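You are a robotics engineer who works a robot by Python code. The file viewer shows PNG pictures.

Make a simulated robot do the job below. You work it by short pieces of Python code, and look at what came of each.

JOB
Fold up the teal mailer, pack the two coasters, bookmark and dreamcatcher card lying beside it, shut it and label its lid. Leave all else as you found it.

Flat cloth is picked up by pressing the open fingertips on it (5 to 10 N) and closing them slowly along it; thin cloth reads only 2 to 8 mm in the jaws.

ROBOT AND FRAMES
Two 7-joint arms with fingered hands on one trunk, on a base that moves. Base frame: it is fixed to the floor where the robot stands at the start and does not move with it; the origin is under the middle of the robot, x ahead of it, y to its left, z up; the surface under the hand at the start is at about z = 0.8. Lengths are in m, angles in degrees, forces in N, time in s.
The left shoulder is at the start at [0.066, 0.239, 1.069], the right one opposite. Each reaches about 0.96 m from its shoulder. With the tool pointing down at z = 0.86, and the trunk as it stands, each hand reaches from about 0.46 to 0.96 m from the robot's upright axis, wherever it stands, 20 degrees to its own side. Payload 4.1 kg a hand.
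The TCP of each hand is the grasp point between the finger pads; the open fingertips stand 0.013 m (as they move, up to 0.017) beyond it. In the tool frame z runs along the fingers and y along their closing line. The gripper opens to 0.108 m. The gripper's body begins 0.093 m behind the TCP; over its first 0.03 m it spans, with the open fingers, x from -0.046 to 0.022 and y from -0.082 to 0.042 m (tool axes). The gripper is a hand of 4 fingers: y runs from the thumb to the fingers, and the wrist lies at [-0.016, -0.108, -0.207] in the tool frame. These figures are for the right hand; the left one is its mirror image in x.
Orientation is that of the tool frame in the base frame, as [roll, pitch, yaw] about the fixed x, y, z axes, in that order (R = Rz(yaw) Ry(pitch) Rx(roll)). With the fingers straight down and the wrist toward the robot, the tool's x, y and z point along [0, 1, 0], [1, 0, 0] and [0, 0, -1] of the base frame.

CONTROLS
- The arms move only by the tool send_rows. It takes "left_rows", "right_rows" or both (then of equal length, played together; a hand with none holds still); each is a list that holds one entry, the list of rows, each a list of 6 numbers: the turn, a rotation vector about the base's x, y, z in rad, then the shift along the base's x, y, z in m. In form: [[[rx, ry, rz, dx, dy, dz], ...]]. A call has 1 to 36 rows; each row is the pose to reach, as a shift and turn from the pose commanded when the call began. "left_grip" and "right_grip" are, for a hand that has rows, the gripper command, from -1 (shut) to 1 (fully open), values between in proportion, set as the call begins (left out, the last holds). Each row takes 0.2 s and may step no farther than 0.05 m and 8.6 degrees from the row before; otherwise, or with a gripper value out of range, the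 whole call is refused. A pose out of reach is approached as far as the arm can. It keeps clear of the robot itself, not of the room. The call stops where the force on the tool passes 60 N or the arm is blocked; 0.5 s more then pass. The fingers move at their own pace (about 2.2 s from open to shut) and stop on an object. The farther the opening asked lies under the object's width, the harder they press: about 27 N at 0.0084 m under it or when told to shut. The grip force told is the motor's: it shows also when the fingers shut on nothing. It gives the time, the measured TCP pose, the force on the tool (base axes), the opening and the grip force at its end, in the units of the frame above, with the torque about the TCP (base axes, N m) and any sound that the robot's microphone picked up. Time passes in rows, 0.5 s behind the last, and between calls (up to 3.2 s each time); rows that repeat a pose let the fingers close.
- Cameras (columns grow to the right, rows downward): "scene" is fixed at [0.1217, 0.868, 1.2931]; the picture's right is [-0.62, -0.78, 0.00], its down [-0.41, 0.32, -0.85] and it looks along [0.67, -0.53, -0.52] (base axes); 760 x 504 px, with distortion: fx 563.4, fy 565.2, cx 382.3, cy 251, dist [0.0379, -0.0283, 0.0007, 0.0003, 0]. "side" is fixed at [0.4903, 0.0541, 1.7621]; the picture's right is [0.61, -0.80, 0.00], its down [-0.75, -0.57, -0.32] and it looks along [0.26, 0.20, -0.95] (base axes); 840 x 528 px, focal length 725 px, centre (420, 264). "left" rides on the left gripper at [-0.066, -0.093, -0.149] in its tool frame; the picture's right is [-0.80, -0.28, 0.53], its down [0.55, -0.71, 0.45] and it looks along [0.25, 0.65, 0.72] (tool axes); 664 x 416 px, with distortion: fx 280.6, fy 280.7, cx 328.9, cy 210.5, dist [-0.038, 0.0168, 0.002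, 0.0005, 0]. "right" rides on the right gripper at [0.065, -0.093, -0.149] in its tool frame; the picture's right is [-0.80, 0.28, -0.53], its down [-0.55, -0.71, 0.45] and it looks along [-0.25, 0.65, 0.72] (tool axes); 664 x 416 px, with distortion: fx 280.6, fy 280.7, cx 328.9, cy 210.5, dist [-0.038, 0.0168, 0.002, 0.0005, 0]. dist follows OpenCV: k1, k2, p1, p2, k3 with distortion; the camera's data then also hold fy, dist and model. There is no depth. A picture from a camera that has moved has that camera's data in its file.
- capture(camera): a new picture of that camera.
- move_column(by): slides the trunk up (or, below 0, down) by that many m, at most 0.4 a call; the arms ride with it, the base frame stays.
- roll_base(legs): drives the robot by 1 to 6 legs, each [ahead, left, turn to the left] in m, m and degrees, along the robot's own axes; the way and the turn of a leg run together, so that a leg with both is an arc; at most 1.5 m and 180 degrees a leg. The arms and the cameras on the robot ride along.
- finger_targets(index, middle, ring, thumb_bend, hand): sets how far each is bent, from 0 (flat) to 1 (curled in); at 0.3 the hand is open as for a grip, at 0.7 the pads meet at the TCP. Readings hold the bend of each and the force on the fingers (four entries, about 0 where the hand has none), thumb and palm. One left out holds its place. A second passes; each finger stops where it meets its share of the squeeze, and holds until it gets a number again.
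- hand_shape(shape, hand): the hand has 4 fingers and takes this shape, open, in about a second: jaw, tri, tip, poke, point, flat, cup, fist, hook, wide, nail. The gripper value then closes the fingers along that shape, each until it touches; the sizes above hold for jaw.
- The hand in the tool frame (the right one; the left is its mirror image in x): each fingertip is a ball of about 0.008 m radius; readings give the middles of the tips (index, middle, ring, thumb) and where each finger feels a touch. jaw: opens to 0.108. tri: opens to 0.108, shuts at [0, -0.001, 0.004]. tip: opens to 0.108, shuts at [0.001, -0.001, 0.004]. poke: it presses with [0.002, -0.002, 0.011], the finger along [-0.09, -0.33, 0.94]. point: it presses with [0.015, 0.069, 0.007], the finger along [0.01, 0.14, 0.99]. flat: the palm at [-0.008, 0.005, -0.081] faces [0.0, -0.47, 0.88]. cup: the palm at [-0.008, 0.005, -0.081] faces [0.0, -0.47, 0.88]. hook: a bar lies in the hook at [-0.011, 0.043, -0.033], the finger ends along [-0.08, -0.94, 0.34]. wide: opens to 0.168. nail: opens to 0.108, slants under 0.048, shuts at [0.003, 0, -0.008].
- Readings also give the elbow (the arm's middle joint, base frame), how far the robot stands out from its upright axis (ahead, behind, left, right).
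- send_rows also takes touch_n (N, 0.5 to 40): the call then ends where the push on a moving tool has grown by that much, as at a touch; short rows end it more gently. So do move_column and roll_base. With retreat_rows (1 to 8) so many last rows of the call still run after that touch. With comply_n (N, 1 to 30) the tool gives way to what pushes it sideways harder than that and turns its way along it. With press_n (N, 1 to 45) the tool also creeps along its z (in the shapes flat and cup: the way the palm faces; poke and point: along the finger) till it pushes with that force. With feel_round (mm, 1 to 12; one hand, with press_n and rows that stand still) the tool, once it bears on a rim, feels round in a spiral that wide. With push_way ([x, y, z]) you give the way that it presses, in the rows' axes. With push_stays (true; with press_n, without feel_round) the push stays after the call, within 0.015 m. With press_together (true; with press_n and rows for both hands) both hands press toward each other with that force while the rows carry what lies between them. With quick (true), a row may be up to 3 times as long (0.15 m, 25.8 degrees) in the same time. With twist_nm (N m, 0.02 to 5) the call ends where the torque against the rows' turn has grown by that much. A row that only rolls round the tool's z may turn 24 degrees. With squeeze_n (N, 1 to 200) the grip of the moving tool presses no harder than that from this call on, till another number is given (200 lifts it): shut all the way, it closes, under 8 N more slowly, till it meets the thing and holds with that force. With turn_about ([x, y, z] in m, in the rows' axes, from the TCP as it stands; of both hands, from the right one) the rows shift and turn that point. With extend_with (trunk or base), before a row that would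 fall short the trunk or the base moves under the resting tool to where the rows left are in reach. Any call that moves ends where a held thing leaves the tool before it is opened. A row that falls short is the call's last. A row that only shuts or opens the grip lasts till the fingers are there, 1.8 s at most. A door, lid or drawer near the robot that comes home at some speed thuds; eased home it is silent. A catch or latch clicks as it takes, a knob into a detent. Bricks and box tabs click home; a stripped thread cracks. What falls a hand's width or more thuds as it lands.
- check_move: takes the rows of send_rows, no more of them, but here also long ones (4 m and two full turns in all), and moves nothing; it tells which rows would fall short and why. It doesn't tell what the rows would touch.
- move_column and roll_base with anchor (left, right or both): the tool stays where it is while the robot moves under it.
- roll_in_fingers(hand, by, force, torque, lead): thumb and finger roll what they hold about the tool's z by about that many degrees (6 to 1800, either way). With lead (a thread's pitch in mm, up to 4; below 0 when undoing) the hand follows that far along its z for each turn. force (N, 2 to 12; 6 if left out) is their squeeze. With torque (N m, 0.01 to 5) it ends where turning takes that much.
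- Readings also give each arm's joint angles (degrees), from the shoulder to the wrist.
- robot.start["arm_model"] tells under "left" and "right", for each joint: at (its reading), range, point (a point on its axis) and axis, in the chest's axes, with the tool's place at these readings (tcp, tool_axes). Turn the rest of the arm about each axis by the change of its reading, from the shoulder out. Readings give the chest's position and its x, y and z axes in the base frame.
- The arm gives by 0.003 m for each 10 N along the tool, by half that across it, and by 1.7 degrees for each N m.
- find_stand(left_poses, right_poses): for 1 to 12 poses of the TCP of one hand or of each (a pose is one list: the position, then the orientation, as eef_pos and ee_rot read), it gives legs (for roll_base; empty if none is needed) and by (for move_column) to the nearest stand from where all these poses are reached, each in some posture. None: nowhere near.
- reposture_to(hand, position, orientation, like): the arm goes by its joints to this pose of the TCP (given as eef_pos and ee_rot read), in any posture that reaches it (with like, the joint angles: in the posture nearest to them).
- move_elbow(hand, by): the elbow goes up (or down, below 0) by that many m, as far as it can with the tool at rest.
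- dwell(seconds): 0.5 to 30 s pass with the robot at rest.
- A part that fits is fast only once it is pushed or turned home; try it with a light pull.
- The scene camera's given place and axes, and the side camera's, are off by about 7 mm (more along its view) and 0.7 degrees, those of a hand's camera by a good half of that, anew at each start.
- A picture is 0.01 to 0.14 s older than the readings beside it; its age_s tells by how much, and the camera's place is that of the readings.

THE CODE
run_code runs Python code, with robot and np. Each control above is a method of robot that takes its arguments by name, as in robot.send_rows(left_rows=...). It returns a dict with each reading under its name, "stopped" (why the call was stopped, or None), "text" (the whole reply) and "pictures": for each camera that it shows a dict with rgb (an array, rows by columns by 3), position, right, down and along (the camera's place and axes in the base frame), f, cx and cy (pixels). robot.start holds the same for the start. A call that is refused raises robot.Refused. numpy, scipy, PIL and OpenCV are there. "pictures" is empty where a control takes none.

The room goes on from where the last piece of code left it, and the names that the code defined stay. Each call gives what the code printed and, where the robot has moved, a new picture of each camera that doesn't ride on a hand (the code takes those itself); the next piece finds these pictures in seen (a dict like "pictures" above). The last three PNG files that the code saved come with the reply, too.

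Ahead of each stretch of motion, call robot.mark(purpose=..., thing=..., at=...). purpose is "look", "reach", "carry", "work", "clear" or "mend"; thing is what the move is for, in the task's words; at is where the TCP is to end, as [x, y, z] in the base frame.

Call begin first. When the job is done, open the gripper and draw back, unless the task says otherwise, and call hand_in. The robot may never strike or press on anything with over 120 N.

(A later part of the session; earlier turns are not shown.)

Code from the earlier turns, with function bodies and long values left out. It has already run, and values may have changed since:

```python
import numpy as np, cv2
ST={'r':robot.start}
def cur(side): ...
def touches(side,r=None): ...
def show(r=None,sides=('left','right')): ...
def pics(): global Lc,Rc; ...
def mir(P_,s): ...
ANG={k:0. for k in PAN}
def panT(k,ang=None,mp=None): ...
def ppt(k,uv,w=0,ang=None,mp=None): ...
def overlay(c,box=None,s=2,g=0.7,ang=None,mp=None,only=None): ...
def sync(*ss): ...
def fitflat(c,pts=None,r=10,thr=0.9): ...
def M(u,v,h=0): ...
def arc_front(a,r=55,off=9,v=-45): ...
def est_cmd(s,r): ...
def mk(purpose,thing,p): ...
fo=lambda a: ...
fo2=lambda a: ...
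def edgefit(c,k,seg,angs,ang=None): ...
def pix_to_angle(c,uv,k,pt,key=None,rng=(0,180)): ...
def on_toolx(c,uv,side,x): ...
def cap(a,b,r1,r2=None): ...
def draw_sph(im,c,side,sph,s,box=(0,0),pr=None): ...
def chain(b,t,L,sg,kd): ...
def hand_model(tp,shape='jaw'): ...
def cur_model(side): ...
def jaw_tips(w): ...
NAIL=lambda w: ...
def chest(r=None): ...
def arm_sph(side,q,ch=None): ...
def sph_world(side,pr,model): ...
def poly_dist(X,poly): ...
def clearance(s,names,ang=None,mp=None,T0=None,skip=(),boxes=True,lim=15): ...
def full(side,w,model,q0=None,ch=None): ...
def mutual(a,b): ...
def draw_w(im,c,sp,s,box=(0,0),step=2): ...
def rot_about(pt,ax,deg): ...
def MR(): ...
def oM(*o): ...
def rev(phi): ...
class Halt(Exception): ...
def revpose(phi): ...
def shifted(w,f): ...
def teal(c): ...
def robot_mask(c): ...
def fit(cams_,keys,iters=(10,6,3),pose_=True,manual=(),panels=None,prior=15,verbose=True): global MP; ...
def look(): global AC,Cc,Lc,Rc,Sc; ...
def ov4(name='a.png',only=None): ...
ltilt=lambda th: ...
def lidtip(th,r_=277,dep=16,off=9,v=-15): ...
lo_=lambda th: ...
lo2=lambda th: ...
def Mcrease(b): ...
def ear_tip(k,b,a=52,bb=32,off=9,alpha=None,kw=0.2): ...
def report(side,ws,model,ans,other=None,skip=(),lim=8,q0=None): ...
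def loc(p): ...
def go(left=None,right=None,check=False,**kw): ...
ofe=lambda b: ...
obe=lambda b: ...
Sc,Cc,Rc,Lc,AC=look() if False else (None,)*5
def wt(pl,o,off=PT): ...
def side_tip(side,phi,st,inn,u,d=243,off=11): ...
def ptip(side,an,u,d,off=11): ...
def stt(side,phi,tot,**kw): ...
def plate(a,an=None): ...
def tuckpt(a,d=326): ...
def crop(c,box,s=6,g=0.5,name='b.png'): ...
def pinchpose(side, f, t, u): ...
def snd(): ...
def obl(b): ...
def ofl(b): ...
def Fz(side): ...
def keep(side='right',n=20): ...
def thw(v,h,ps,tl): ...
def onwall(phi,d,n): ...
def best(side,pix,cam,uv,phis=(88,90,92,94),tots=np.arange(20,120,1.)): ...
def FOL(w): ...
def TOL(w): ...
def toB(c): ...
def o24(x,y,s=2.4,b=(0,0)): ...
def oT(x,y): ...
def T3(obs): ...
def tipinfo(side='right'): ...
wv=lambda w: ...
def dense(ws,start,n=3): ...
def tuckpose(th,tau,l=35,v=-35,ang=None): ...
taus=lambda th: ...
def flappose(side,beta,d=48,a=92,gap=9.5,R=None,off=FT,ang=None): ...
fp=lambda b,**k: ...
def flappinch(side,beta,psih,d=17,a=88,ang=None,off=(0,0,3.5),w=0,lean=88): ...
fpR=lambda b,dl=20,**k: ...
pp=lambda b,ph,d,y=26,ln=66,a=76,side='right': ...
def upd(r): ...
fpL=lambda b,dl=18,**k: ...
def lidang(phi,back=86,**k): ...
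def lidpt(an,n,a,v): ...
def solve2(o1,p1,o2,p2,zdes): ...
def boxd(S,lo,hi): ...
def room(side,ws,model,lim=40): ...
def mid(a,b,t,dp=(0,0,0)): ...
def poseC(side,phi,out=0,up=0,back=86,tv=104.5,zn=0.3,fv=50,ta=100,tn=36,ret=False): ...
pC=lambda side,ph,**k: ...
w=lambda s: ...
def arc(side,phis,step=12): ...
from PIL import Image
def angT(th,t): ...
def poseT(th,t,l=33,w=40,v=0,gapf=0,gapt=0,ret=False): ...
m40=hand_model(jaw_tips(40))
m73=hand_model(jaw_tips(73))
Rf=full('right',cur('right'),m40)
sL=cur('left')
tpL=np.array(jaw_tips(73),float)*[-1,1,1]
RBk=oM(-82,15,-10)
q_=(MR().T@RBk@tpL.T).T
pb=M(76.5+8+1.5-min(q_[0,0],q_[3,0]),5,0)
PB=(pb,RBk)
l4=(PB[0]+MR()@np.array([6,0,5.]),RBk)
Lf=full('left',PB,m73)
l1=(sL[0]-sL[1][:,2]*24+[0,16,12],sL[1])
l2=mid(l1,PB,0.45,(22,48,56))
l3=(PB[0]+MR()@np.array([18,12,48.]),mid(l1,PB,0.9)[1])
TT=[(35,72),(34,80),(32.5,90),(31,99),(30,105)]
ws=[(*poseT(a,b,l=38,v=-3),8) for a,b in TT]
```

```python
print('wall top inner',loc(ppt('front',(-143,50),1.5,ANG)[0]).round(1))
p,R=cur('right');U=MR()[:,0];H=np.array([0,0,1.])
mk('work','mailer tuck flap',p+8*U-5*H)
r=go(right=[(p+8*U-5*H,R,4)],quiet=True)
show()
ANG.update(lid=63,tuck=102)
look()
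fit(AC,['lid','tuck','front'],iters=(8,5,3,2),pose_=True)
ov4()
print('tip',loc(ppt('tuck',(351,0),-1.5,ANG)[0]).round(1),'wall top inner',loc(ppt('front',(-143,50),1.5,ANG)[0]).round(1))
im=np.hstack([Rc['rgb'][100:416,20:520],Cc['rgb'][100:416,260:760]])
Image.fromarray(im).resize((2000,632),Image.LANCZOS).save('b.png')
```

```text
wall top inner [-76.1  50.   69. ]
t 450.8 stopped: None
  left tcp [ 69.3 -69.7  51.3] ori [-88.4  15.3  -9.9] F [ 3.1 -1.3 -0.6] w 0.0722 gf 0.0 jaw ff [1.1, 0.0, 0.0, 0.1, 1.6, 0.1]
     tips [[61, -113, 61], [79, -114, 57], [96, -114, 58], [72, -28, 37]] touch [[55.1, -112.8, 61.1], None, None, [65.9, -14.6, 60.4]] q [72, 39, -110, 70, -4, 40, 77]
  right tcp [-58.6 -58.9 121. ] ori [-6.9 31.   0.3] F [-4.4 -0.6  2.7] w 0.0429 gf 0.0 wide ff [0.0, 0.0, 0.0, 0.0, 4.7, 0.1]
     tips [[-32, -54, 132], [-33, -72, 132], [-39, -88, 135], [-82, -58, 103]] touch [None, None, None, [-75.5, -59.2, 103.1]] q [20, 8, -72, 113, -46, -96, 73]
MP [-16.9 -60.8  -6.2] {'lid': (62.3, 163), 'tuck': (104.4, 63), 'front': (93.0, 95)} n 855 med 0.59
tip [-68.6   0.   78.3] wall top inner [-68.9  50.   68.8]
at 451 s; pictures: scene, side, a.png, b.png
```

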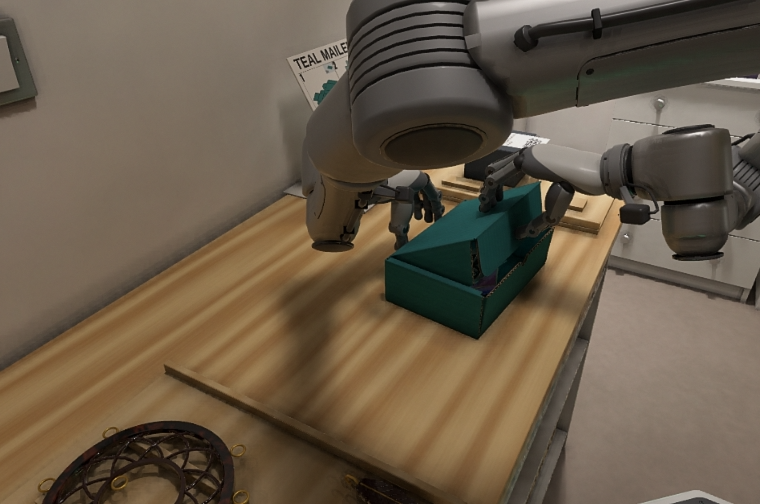

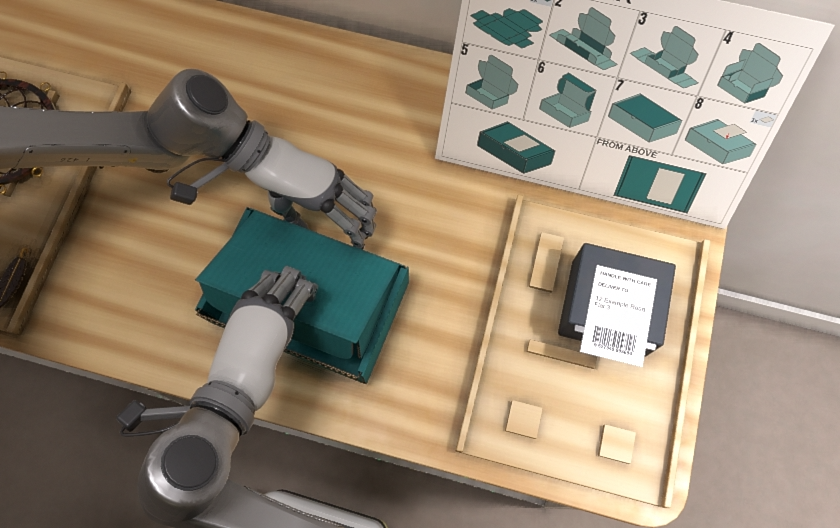

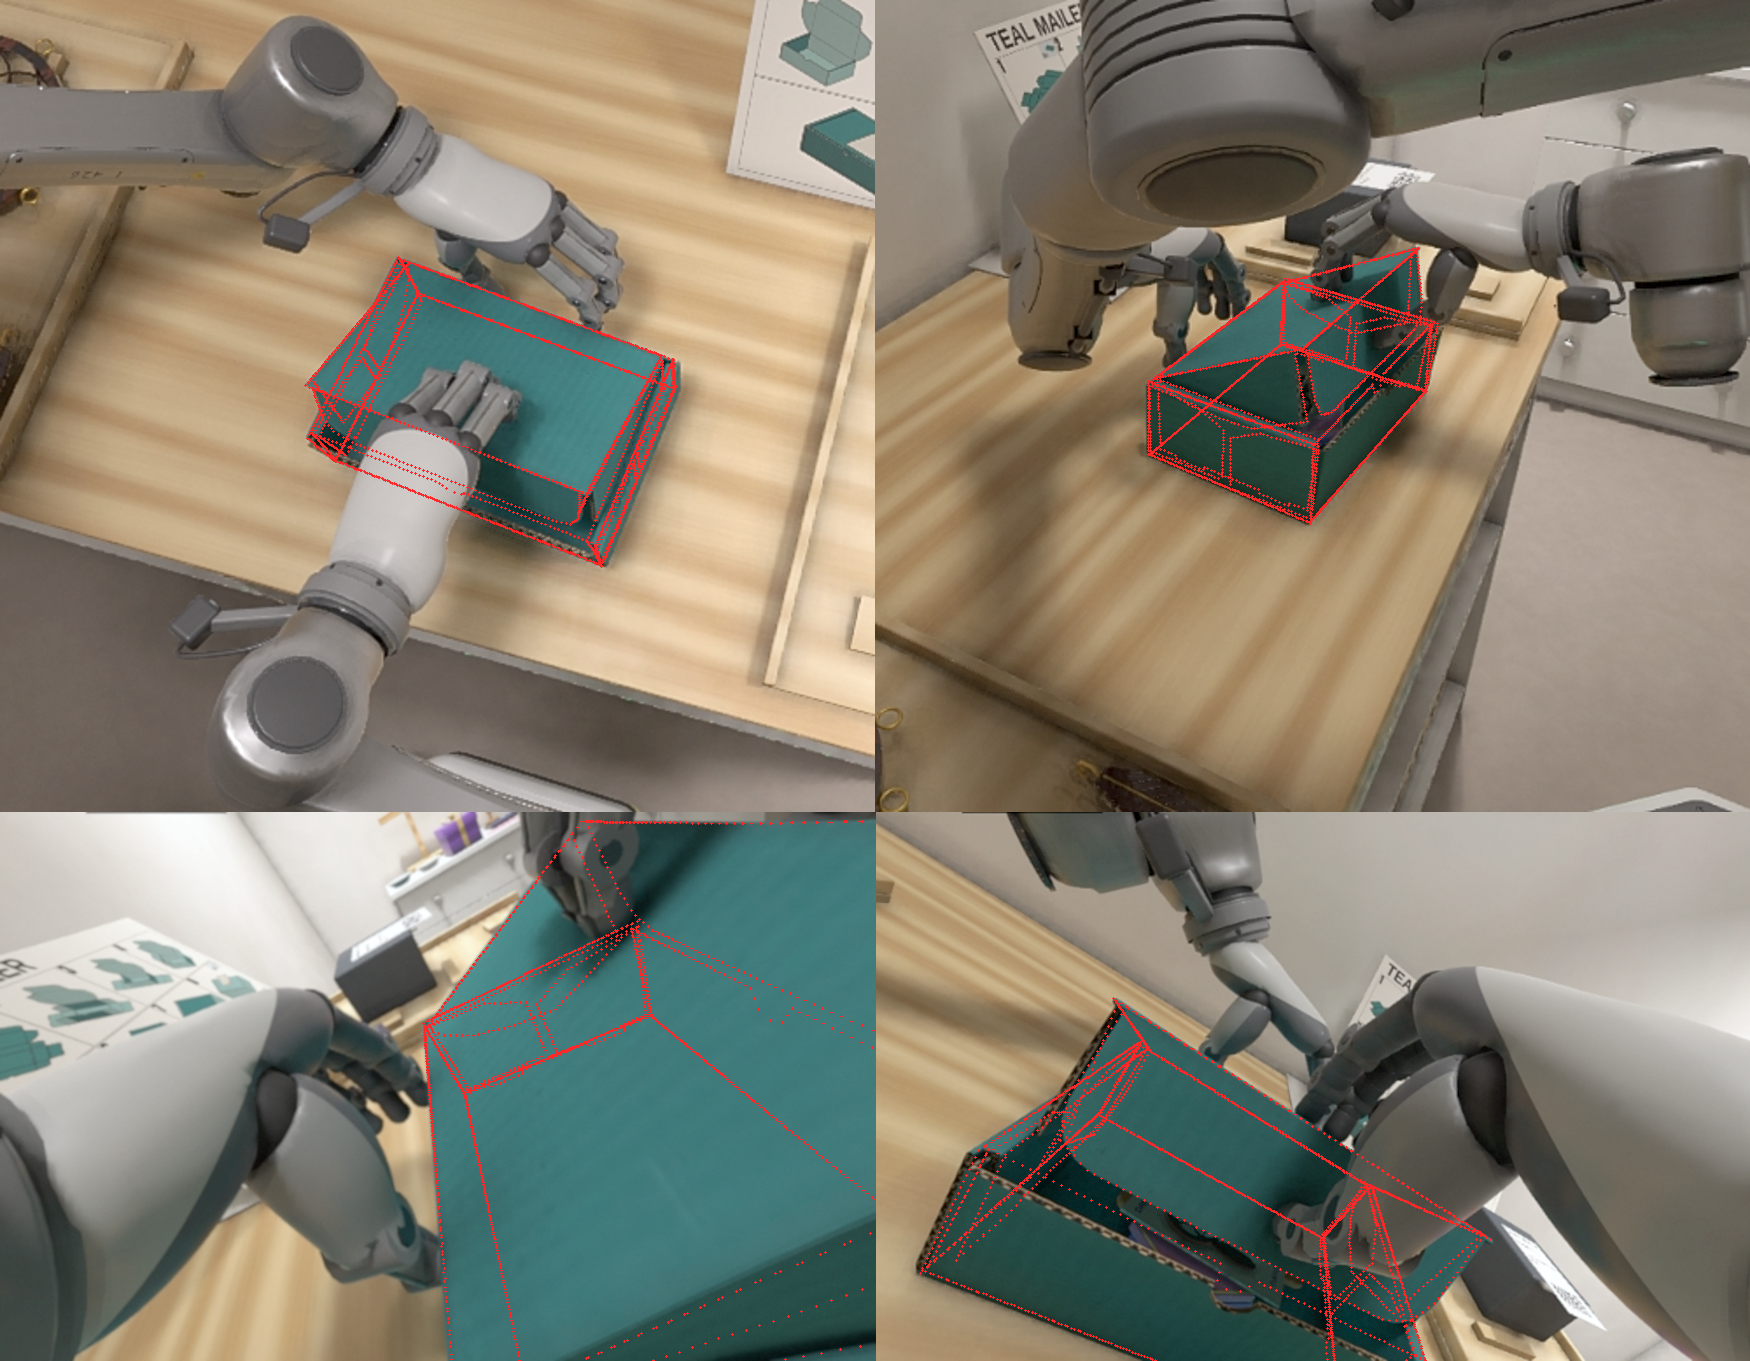

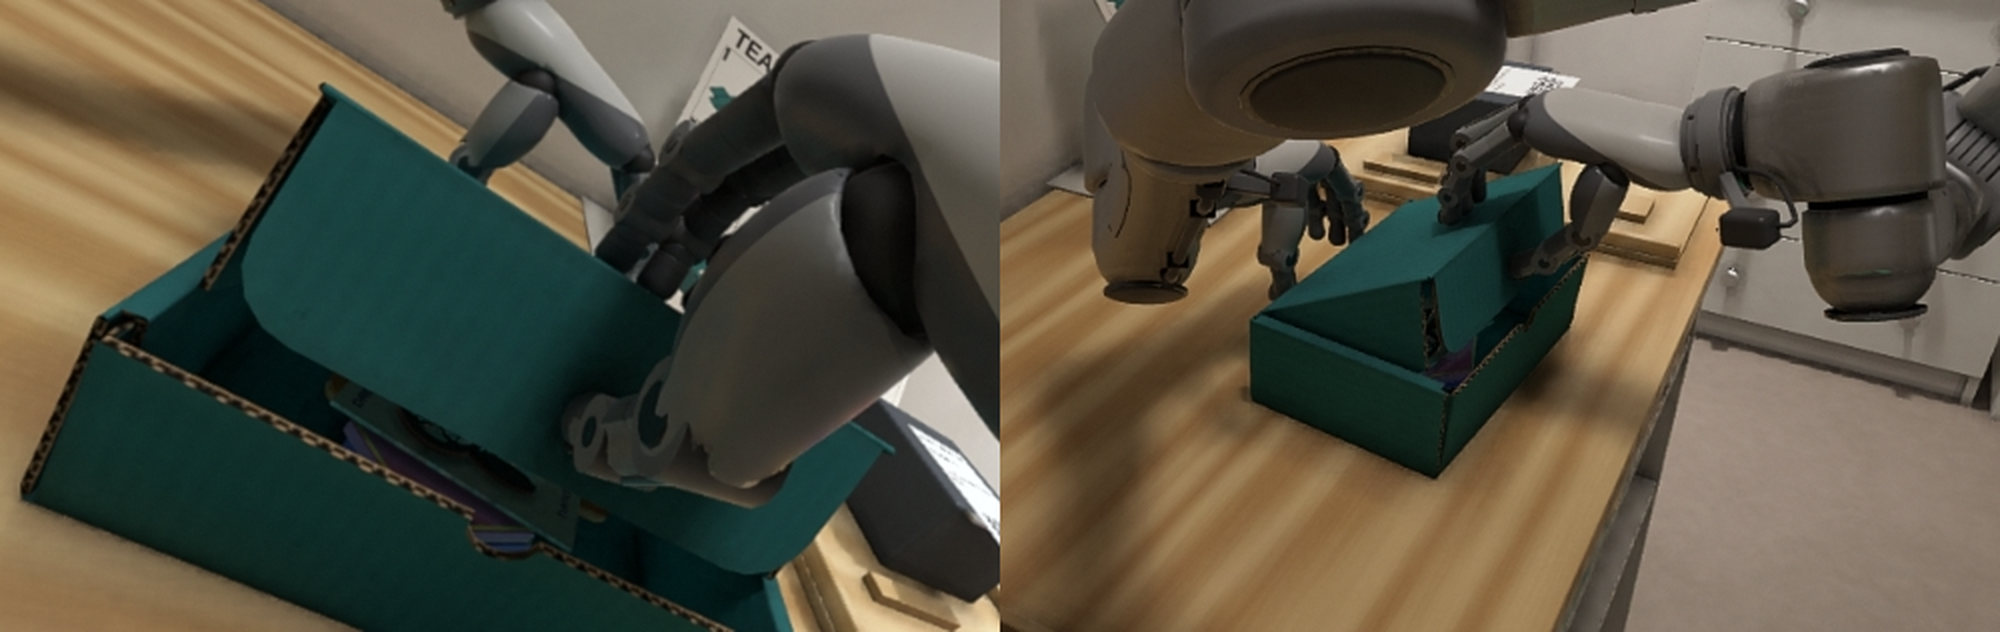

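```python
ANG.update(front=87);MP=np.array([-16.8,-62.5,-6.8])
p,R=cur('right');U=MR()[:,0]
mk('work','mailer lid',p-2*U-20*H)
r=go(right=[(p-10*H,R,5),(p-2*U-20*H,R,5)],quiet=True,touch_n=6)
show()
ANG.update(lid=70,tuck=104)
look()
fit(AC,['lid','tuck'],iters=(8,5,3,2),pose_=True)
ov4()
print('tip',loc(ppt('tuck',(351,0),-1.5,ANG)[0]).round(1))
im=np.hstack([Rc['rgb'][100:416,20:520],Cc['rgb'][100:416,260:760]])
Image.fromarray(im).resize((2000,632),Image.LANCZOS).save('b.png')
```

```text
t 452.3 stopped: None
  left tcp [ 69.5 -69.5  51.5] ori [-88.4  15.2  -9.8] F [ 3.5 -0.1  0.2] w 0.0743 gf 0.0 jaw ff [1.3, 0.0, 0.1, 0.1, 1.9, 0.0]
     tips [[61, -113, 61], [79, -113, 57], [97, -114, 58], [73, -27, 37]] touch [[55.3, -111.6, 61.2], None, None, [65.8, -14.7, 61.1]] q [72, 39, -110, 70, -4, 40, 77]
  right tcp [-61.1 -59.5  99.7] ori [-6.9 31.3  0.2] F [-3.9  1.2  2.9] w 0.0431 gf 0.1 wide ff [0.4, 1.6, 0.0, 0.0, 4.4, 0.0]
     tips [[-35, -55, 111], [-36, -73, 111], [-40, -89, 113], [-88, -59, 80]] touch [[-36.3, -53.8, 105.4], [-35.1, -72.0, 103.7], None, [-80.1, -59.7, 80.1]] q [19, 9, -72, 110, -48, -94, 75]
MP [-16.5 -60.4  -6.1] {'lid': (71.4, 184), 'tuck': (102.0, 62)} n 906 med 0.46
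tip [-70.7  -0.   55.7]
at 452 s; pictures: scene, side, a.png, b.png
```

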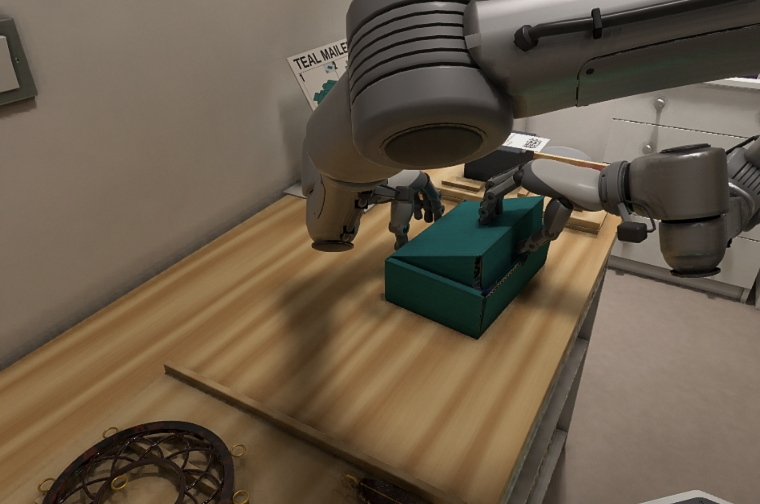

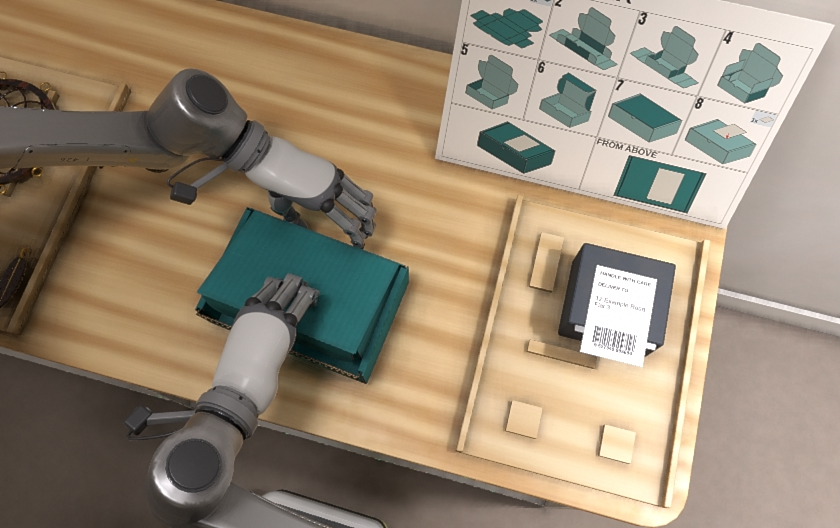

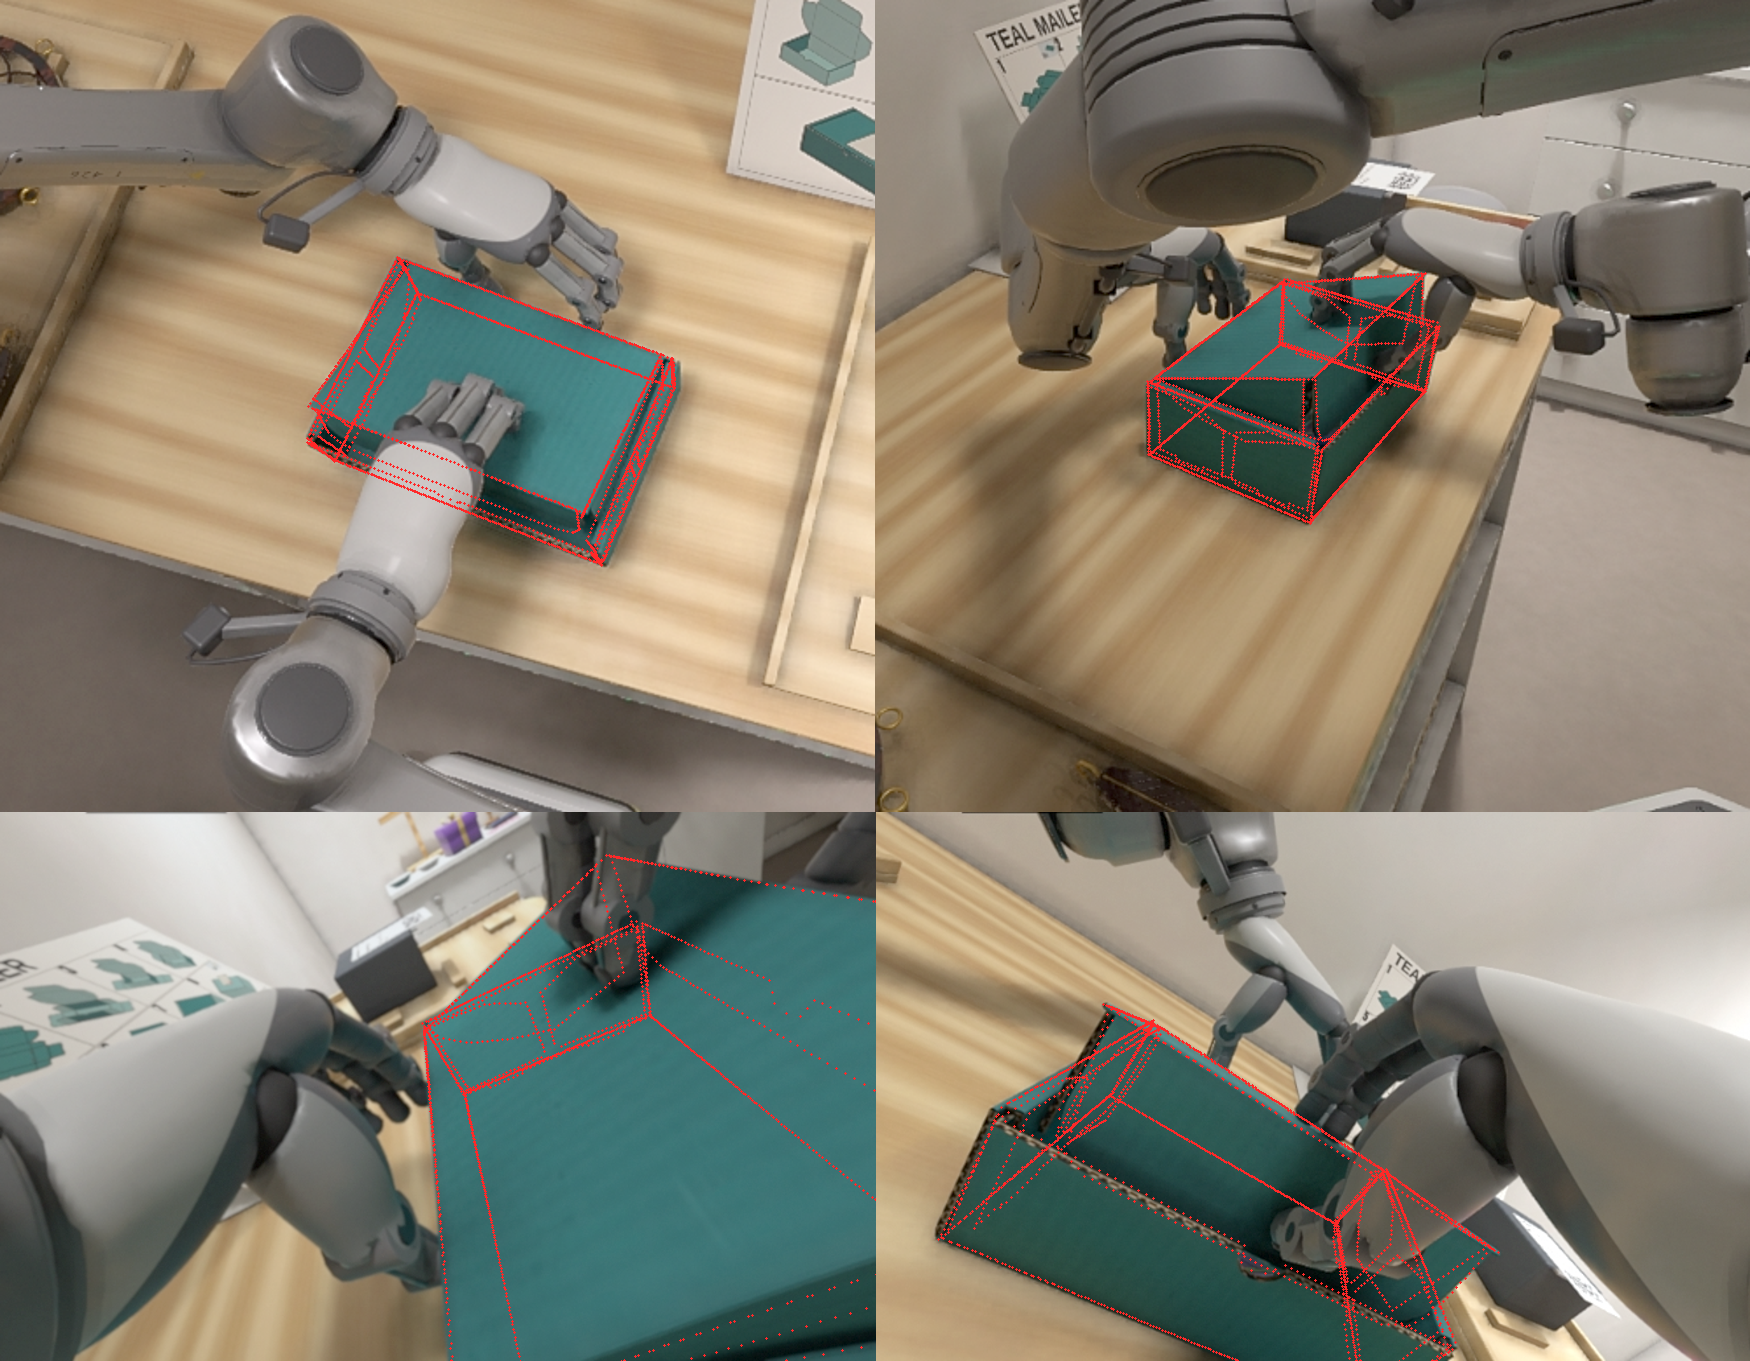

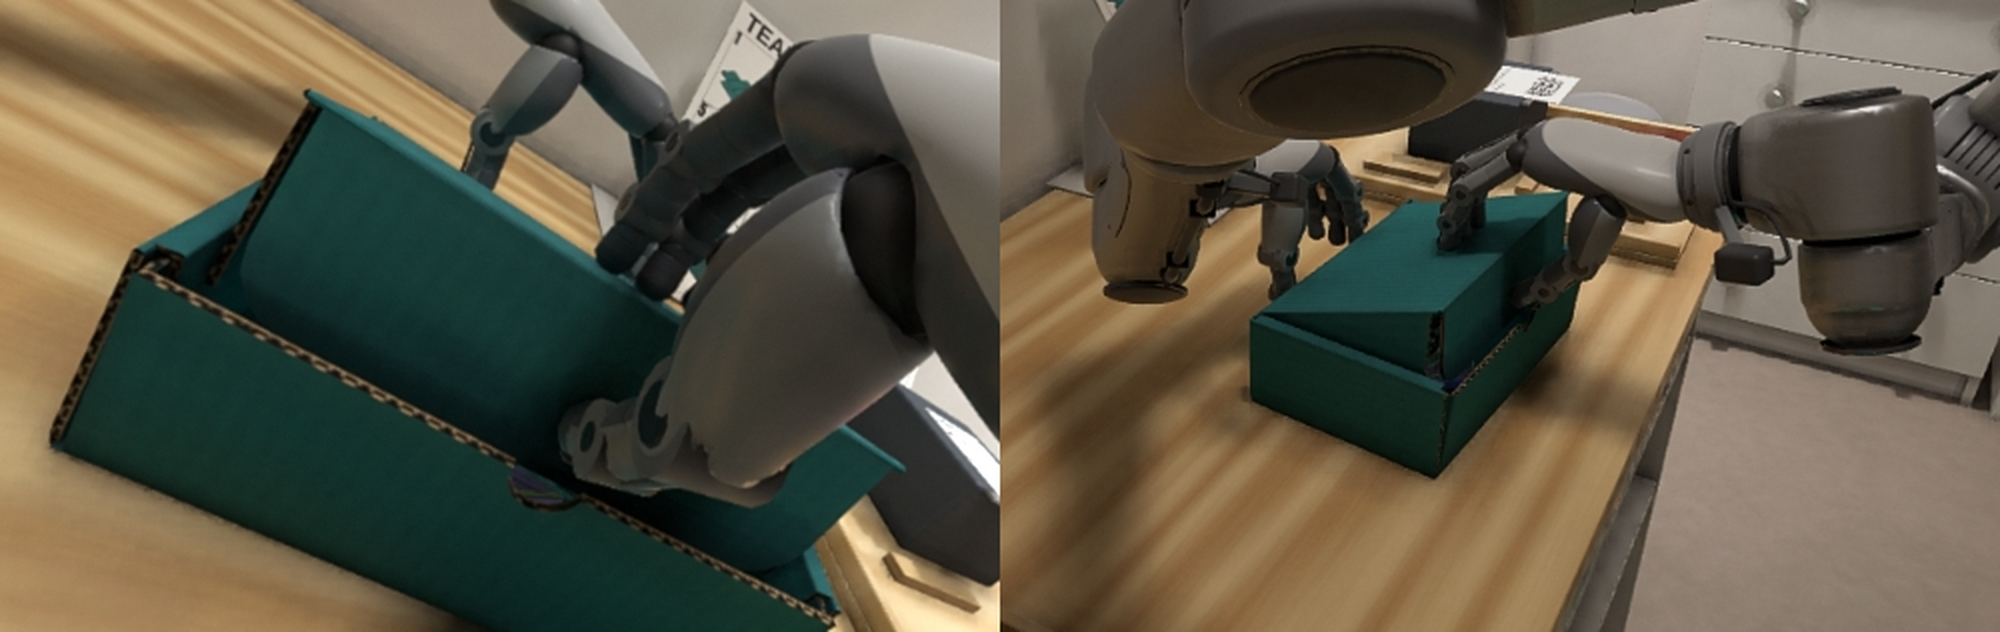

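```python
MP=np.array([-16.6,-61.5,-6.5])
p,R=cur('right');tpR=np.array(jaw_tips(41),float)
F0=loc(p+R@tpR[1]);hg=np.array([75.2,69.5]);th0=19.6
d=F0[[0,2]]-hg;c,s=np.cos(np.radians(th0)),np.sin(np.radians(th0))
s0_=-d[0]*c+d[1]*s;n0=d[0]*s+d[1]*c;print(F0,s0_,n0)
def poseL(th,tilt,ds):
    c,s=np.cos(np.radians(th)),np.sin(np.radians(th));S=s0_+ds
    F=M(hg[0]-S*c+n0*s,F0[1],0);F[2]=hg[1]+S*s+n0*c
    R=oM(0,tilt,0);return F-R@tpR[1],R
seq=[(17.5,23,-1),(14,15,-2),(10,8,-3),(6,2,-4),(3,-2,-4.5)]
ws=[(*poseL(*a),6) for a in seq]
report('right',ws,m40,[angT(a[0],97) for a in seq],other=full('left',cur('left'),m73),lim=12)
go(right=ws+[poseL(-1,-3,-5)],check=True)
mk('work','mailer lid',ws[-1][0])
r=go(right=ws,quiet=True,touch_n=10)
show();print(r['text'][-300:])
ANG.update(lid=88,tuck=95)
look()
fit(AC,['lid'],iters=(8,5,3,2),pose_=True)
im=np.hstack([Rc['rgb'][100:416,20:520],Cc['rgb'][100:416,260:760]])
Image.fromarray(im).resize((2000,632),Image.LANCZOS).save('b.png')
```

```text
[-16.3 -12.4 110.8] 100.02795943026919 8.18229836194028
0 [-61 -59 100] {'thumbtip/front': 11, 'indextip/lid': -3, 'middletip/lid': -3, 'ringtip/lid': 0, 'thumb/lid': 9, 'thumbtip/lid': 11, 'thumb/tuck': 3, 'thumbtip/tuck': -9} ('middle', 'index', 77) [112 -97  70] 
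1 [-63 -59  98] {'thumbtip/front': 11, 'indextip/lid': -3, 'middletip/lid': -3, 'ringtip/lid': 1, 'thumb/lid': 6, 'thumbtip/lid': 5, 'thumb/tuck': 4, 'thumbtip/tuck': -5} ('middle', 'index', 73) [ 114 -101   66] 
2 [-64 -58  94] {'thumbtip/front': 11, 'indextip/lid': -3, 'middletip/lid': -2, 'ringtip/lid': 1, 'thumb/lid': 8, 'thumbtip/lid': 1, 'thumb/tuck': 7, 'thumbtip/tuck': -3} ('middle', 'index', 68) [ 114 -104   62] 
3 [-65 -58  91] {'thumbtip/front': 10, 'indextip/lid': -2, 'middletip/lid': -2, 'ringtip/lid': 2, 'thumbtip/lid': -2, 'thumbtip/tuck': -3} ('middle', 'index', 64) [ 114 -107   60] 
4 [-65 -58  88] {'thumbtip/front': 9, 'indextip/lid': -2, 'middle/lid': 11, 'middletip/lid': -2, 'ringtip/lid': 2, 'thumbtip/lid': 1, 'thumbtip/tuck': 1} ('middle', 'index', 62) [ 113 -109   59] 
8 rows: every row is in reach
t 454.7 stopped: None
  left tcp [ 69.1 -69.5  51.2] ori [-88.4  15.3  -9.9] F [ 1.2 -0.4 -0.8] w 0.0738 gf 0.0 jaw ff [0.7, 0.0, 0.1, 0.0, 0.4, 0.0]
     tips [[61, -113, 61], [79, -113, 57], [96, -114, 58], [73, -27, 37]] touch [[54.3, -111.1, 60.6], None, None, None] q [72, 39, -110, 70, -4, 39, 77]
  right tcp [-64.2 -58.5  87.1] ori [-6.5 -2.   0. ] F [0.5 1.2 2.6] w 0.0398 gf 0.1 wide ff [0.2, 1.9, 0.1, 0.0, 0.0, 0.0]
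     tips [[-37, -54, 83], [-38, -70, 82], [-40, -88, 85], [-92, -57, 84]] touch [None, [-40.6, -75.5, 73.2], None, None] q [21, 0, -54, 114, -16, -109, 59]
n about the tool's z of: [10.0, -280.0]
trunk travel left (down, up): [-0.772, 0.168]
robot x, y, heading: [0.1228, 0.1146, 20.7]
stands out: [0.709, 0.289, 0.465, 0.305]
chest position: [0.129, 0.1163, 1.2661]
chest axes: [[0.9333, 0.3591, -0.004], [-0.3591, 0.9333, -0.0011], [0.0033, 0.0024, 1.0]]
MP [-17.7 -60.4  -6.5] {'lid': (88.2, 136)} n 919 med 0.42
at 455 s; pictures: scene, side, b.png
```

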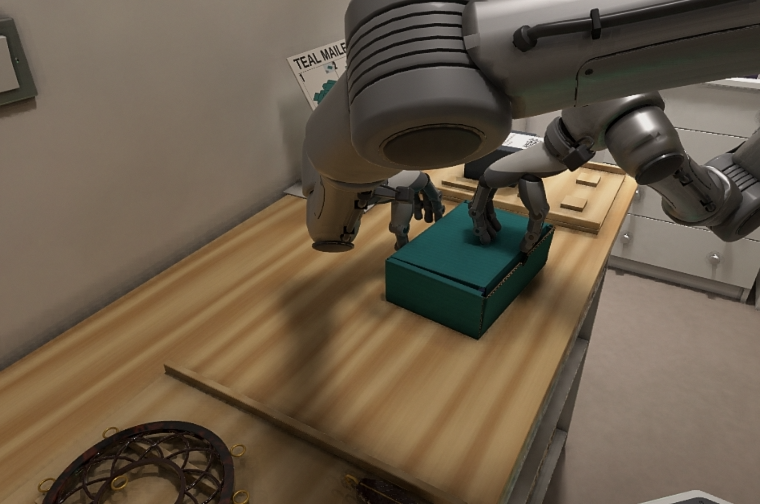

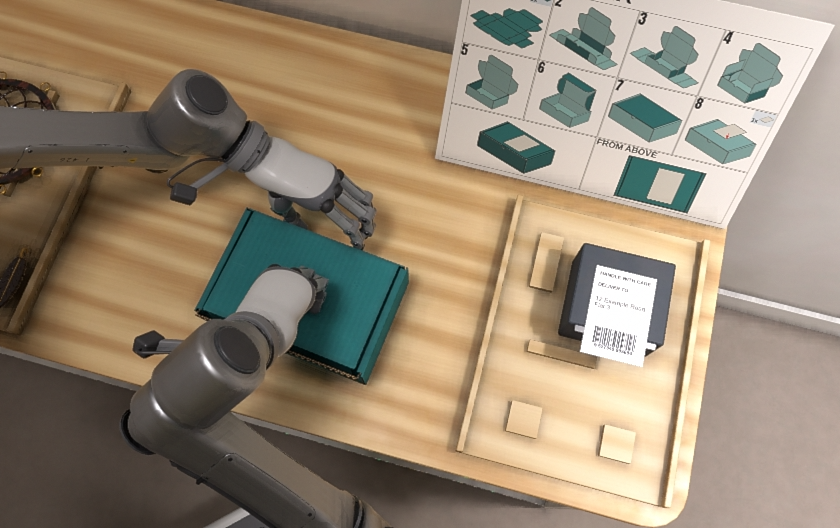

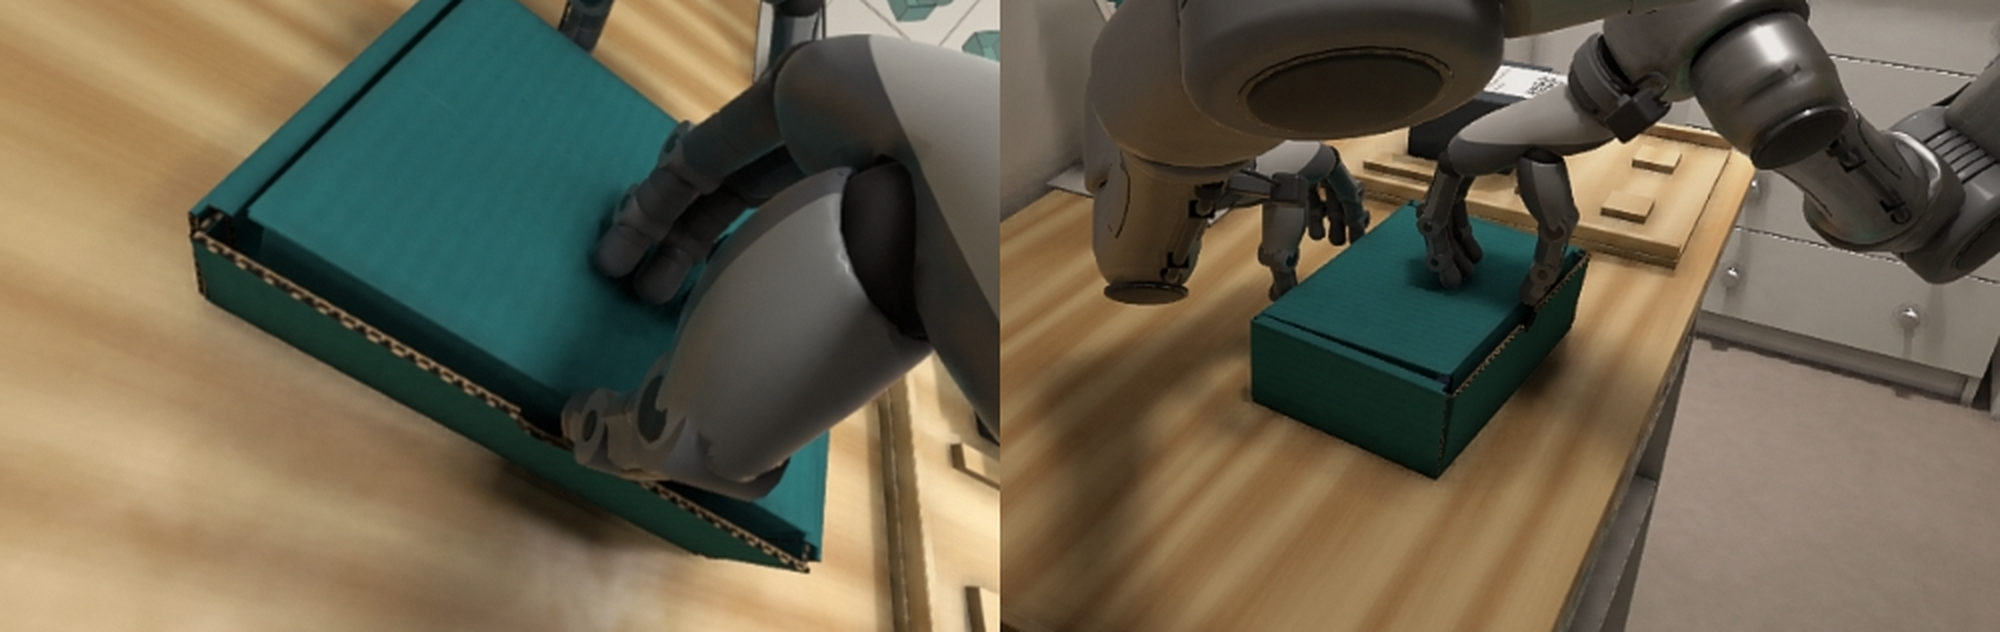

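```python
seq=[(0.5,-5,-5),(-2,-6,-5),(-4,-7,-5)]
ws=[(*poseL(*a),2) for a in seq]
mk('work','mailer lid',ws[1][0])
r=go(right=ws,quiet=True,touch_n=10,check=True)
try:
    r=go(right=ws,quiet=True,touch_n=10)
except Halt as e: print('halt',e)
show();t=ST['r']['text'];print([l for l in t.split('\n') if 'sound' in l.lower() or 'click' in l.lower() or 'stop' in l.lower()])
ANG.update(lid=91,tuck=92)
look()
fit(AC,['lid'],iters=(5,3,2),pose_=True)
im=np.hstack([Rc['rgb'][100:416,20:520],Cc['rgb'][100:416,260:760]])
Image.fromarray(im).resize((2000,632),Image.LANCZOS).save('b.png')
```

```text
6 rows: every row is in reach
t 456.7 stopped: stopped in row 6 (right hand): the force on the tool changed by as much as was asked; the commanded pose now lies on the row's line, as far along as the tool got
  left tcp [ 69.  -69.6  51.1] ori [-88.4  15.3  -9.9] F [ 0.5 -0.7 -0.8] w 0.0741 gf 0.1 jaw ff [0.0, 0.0, 0.0, 0.0, 0.3, 0.0]
     tips [[61, -112, 60], [79, -114, 57], [96, -114, 58], [73, -27, 37]] touch None q [72, 39, -110, 70, -4, 40, 77]
  right tcp [-66.  -58.3  83.3] ori [-6.7 -6.7  0.3] F [-0.8 -0.6  0.6] w 0.0397 gf 0.1 wide ff [0.4, 0.0, 0.1, 0.1, 0.0, 0.1]
     tips [[-39, -53, 75], [-40, -70, 76], [-42, -88, 79], [-94, -57, 83]] touch [[-38.0, -53.6, 67.7], None, None, None] q [22, -1, -51, 113, -12, -111, 58]
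["stopped in row 6 (right hand): the force on the tool changed by as much as was asked; the commanded pose now lies on the row's line, as far along as the tool got"]
MP [-17.7 -60.2  -6.4] {'lid': (88.4, 132)} n 914 med 0.39
at 457 s; pictures: scene, side, b.png
```

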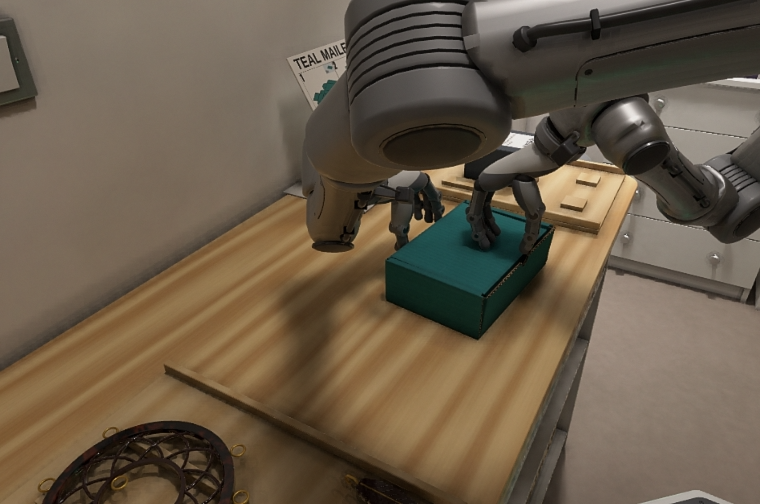

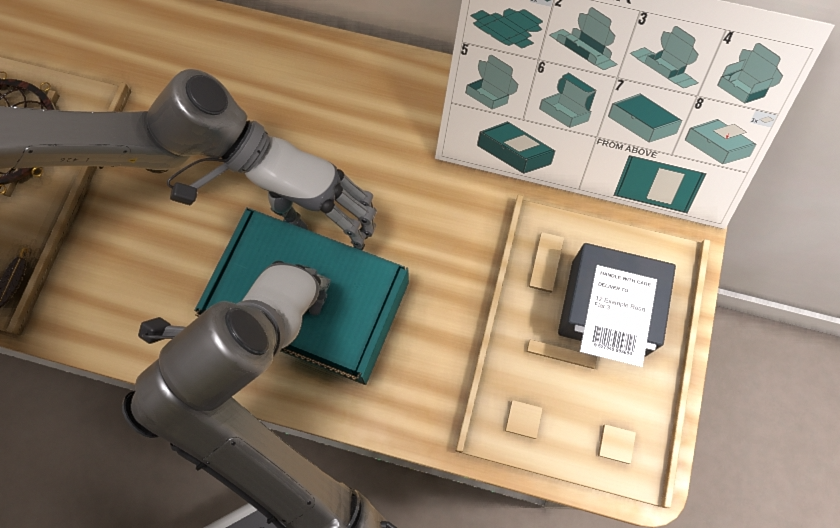

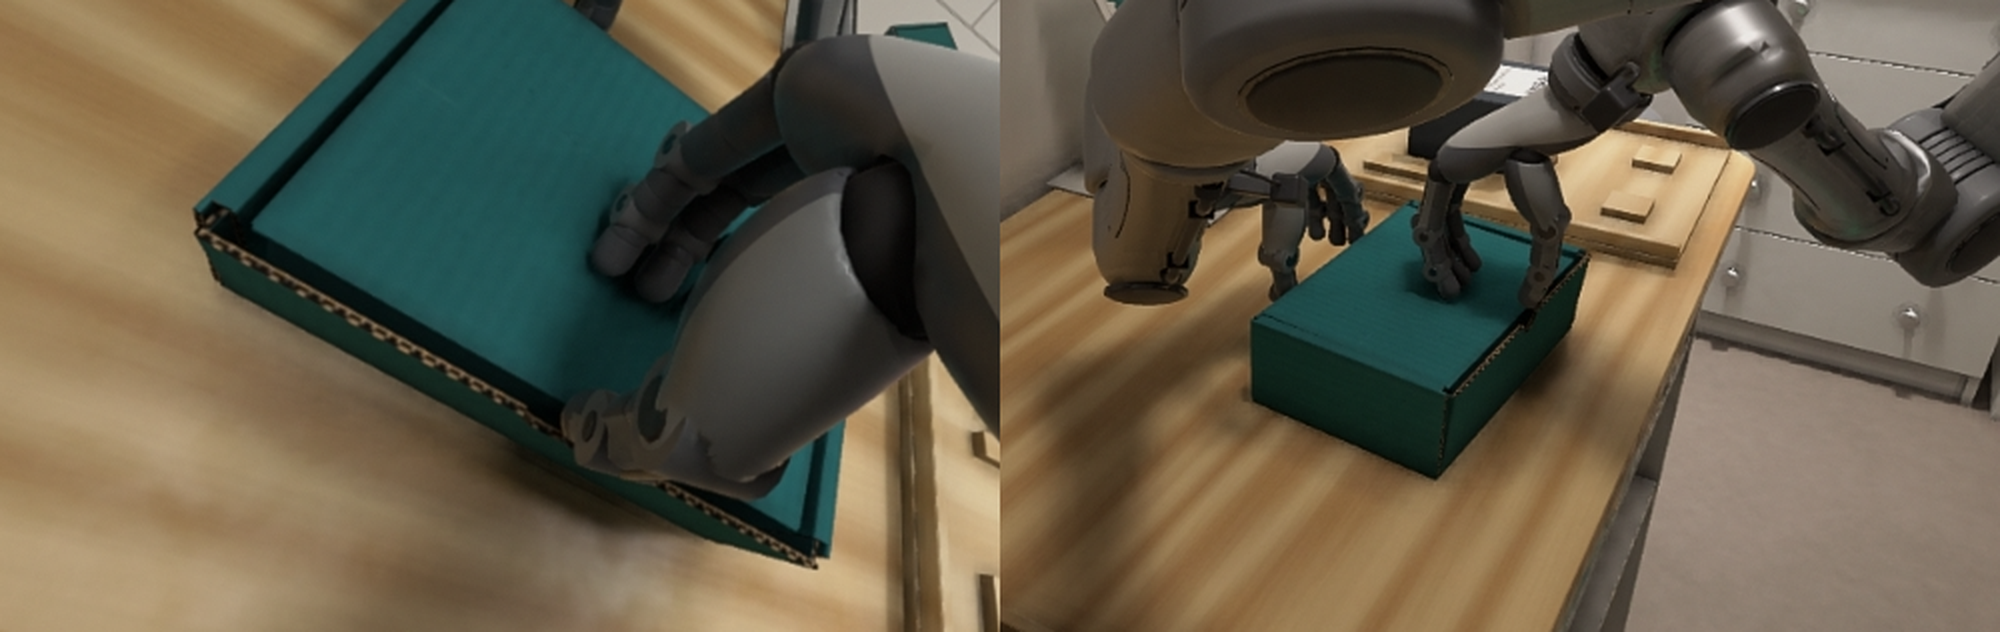

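```python
ANG.update(lid=92,tuck=90,lfL=90,lfR=90)
im=Sc['rgb'][90:230,590:800]
Image.fromarray(im).resize((im.shape[1]*7,im.shape[0]*7),Image.BICUBIC).save('a.png')
for k in ('R_a','R_b','R_c','R_d','Ra'):
    c=globals().get(k);print(k,type(c))
ims=[globals()[k]['rgb'] for k in ('R_a','R_b','R_c','R_d')]
Image.fromarray(np.vstack([np.hstack(ims[:2]),np.hstack(ims[2:])])).resize((1992,1248),Image.BICUBIC).save('b.png')
```

```text
R_a <class 'dict'>
R_b <class 'dict'>
R_c <class 'dict'>
R_d <class 'dict'>
Ra <class 'dict'>
at 457 s; pictures: a.png, b.png
```

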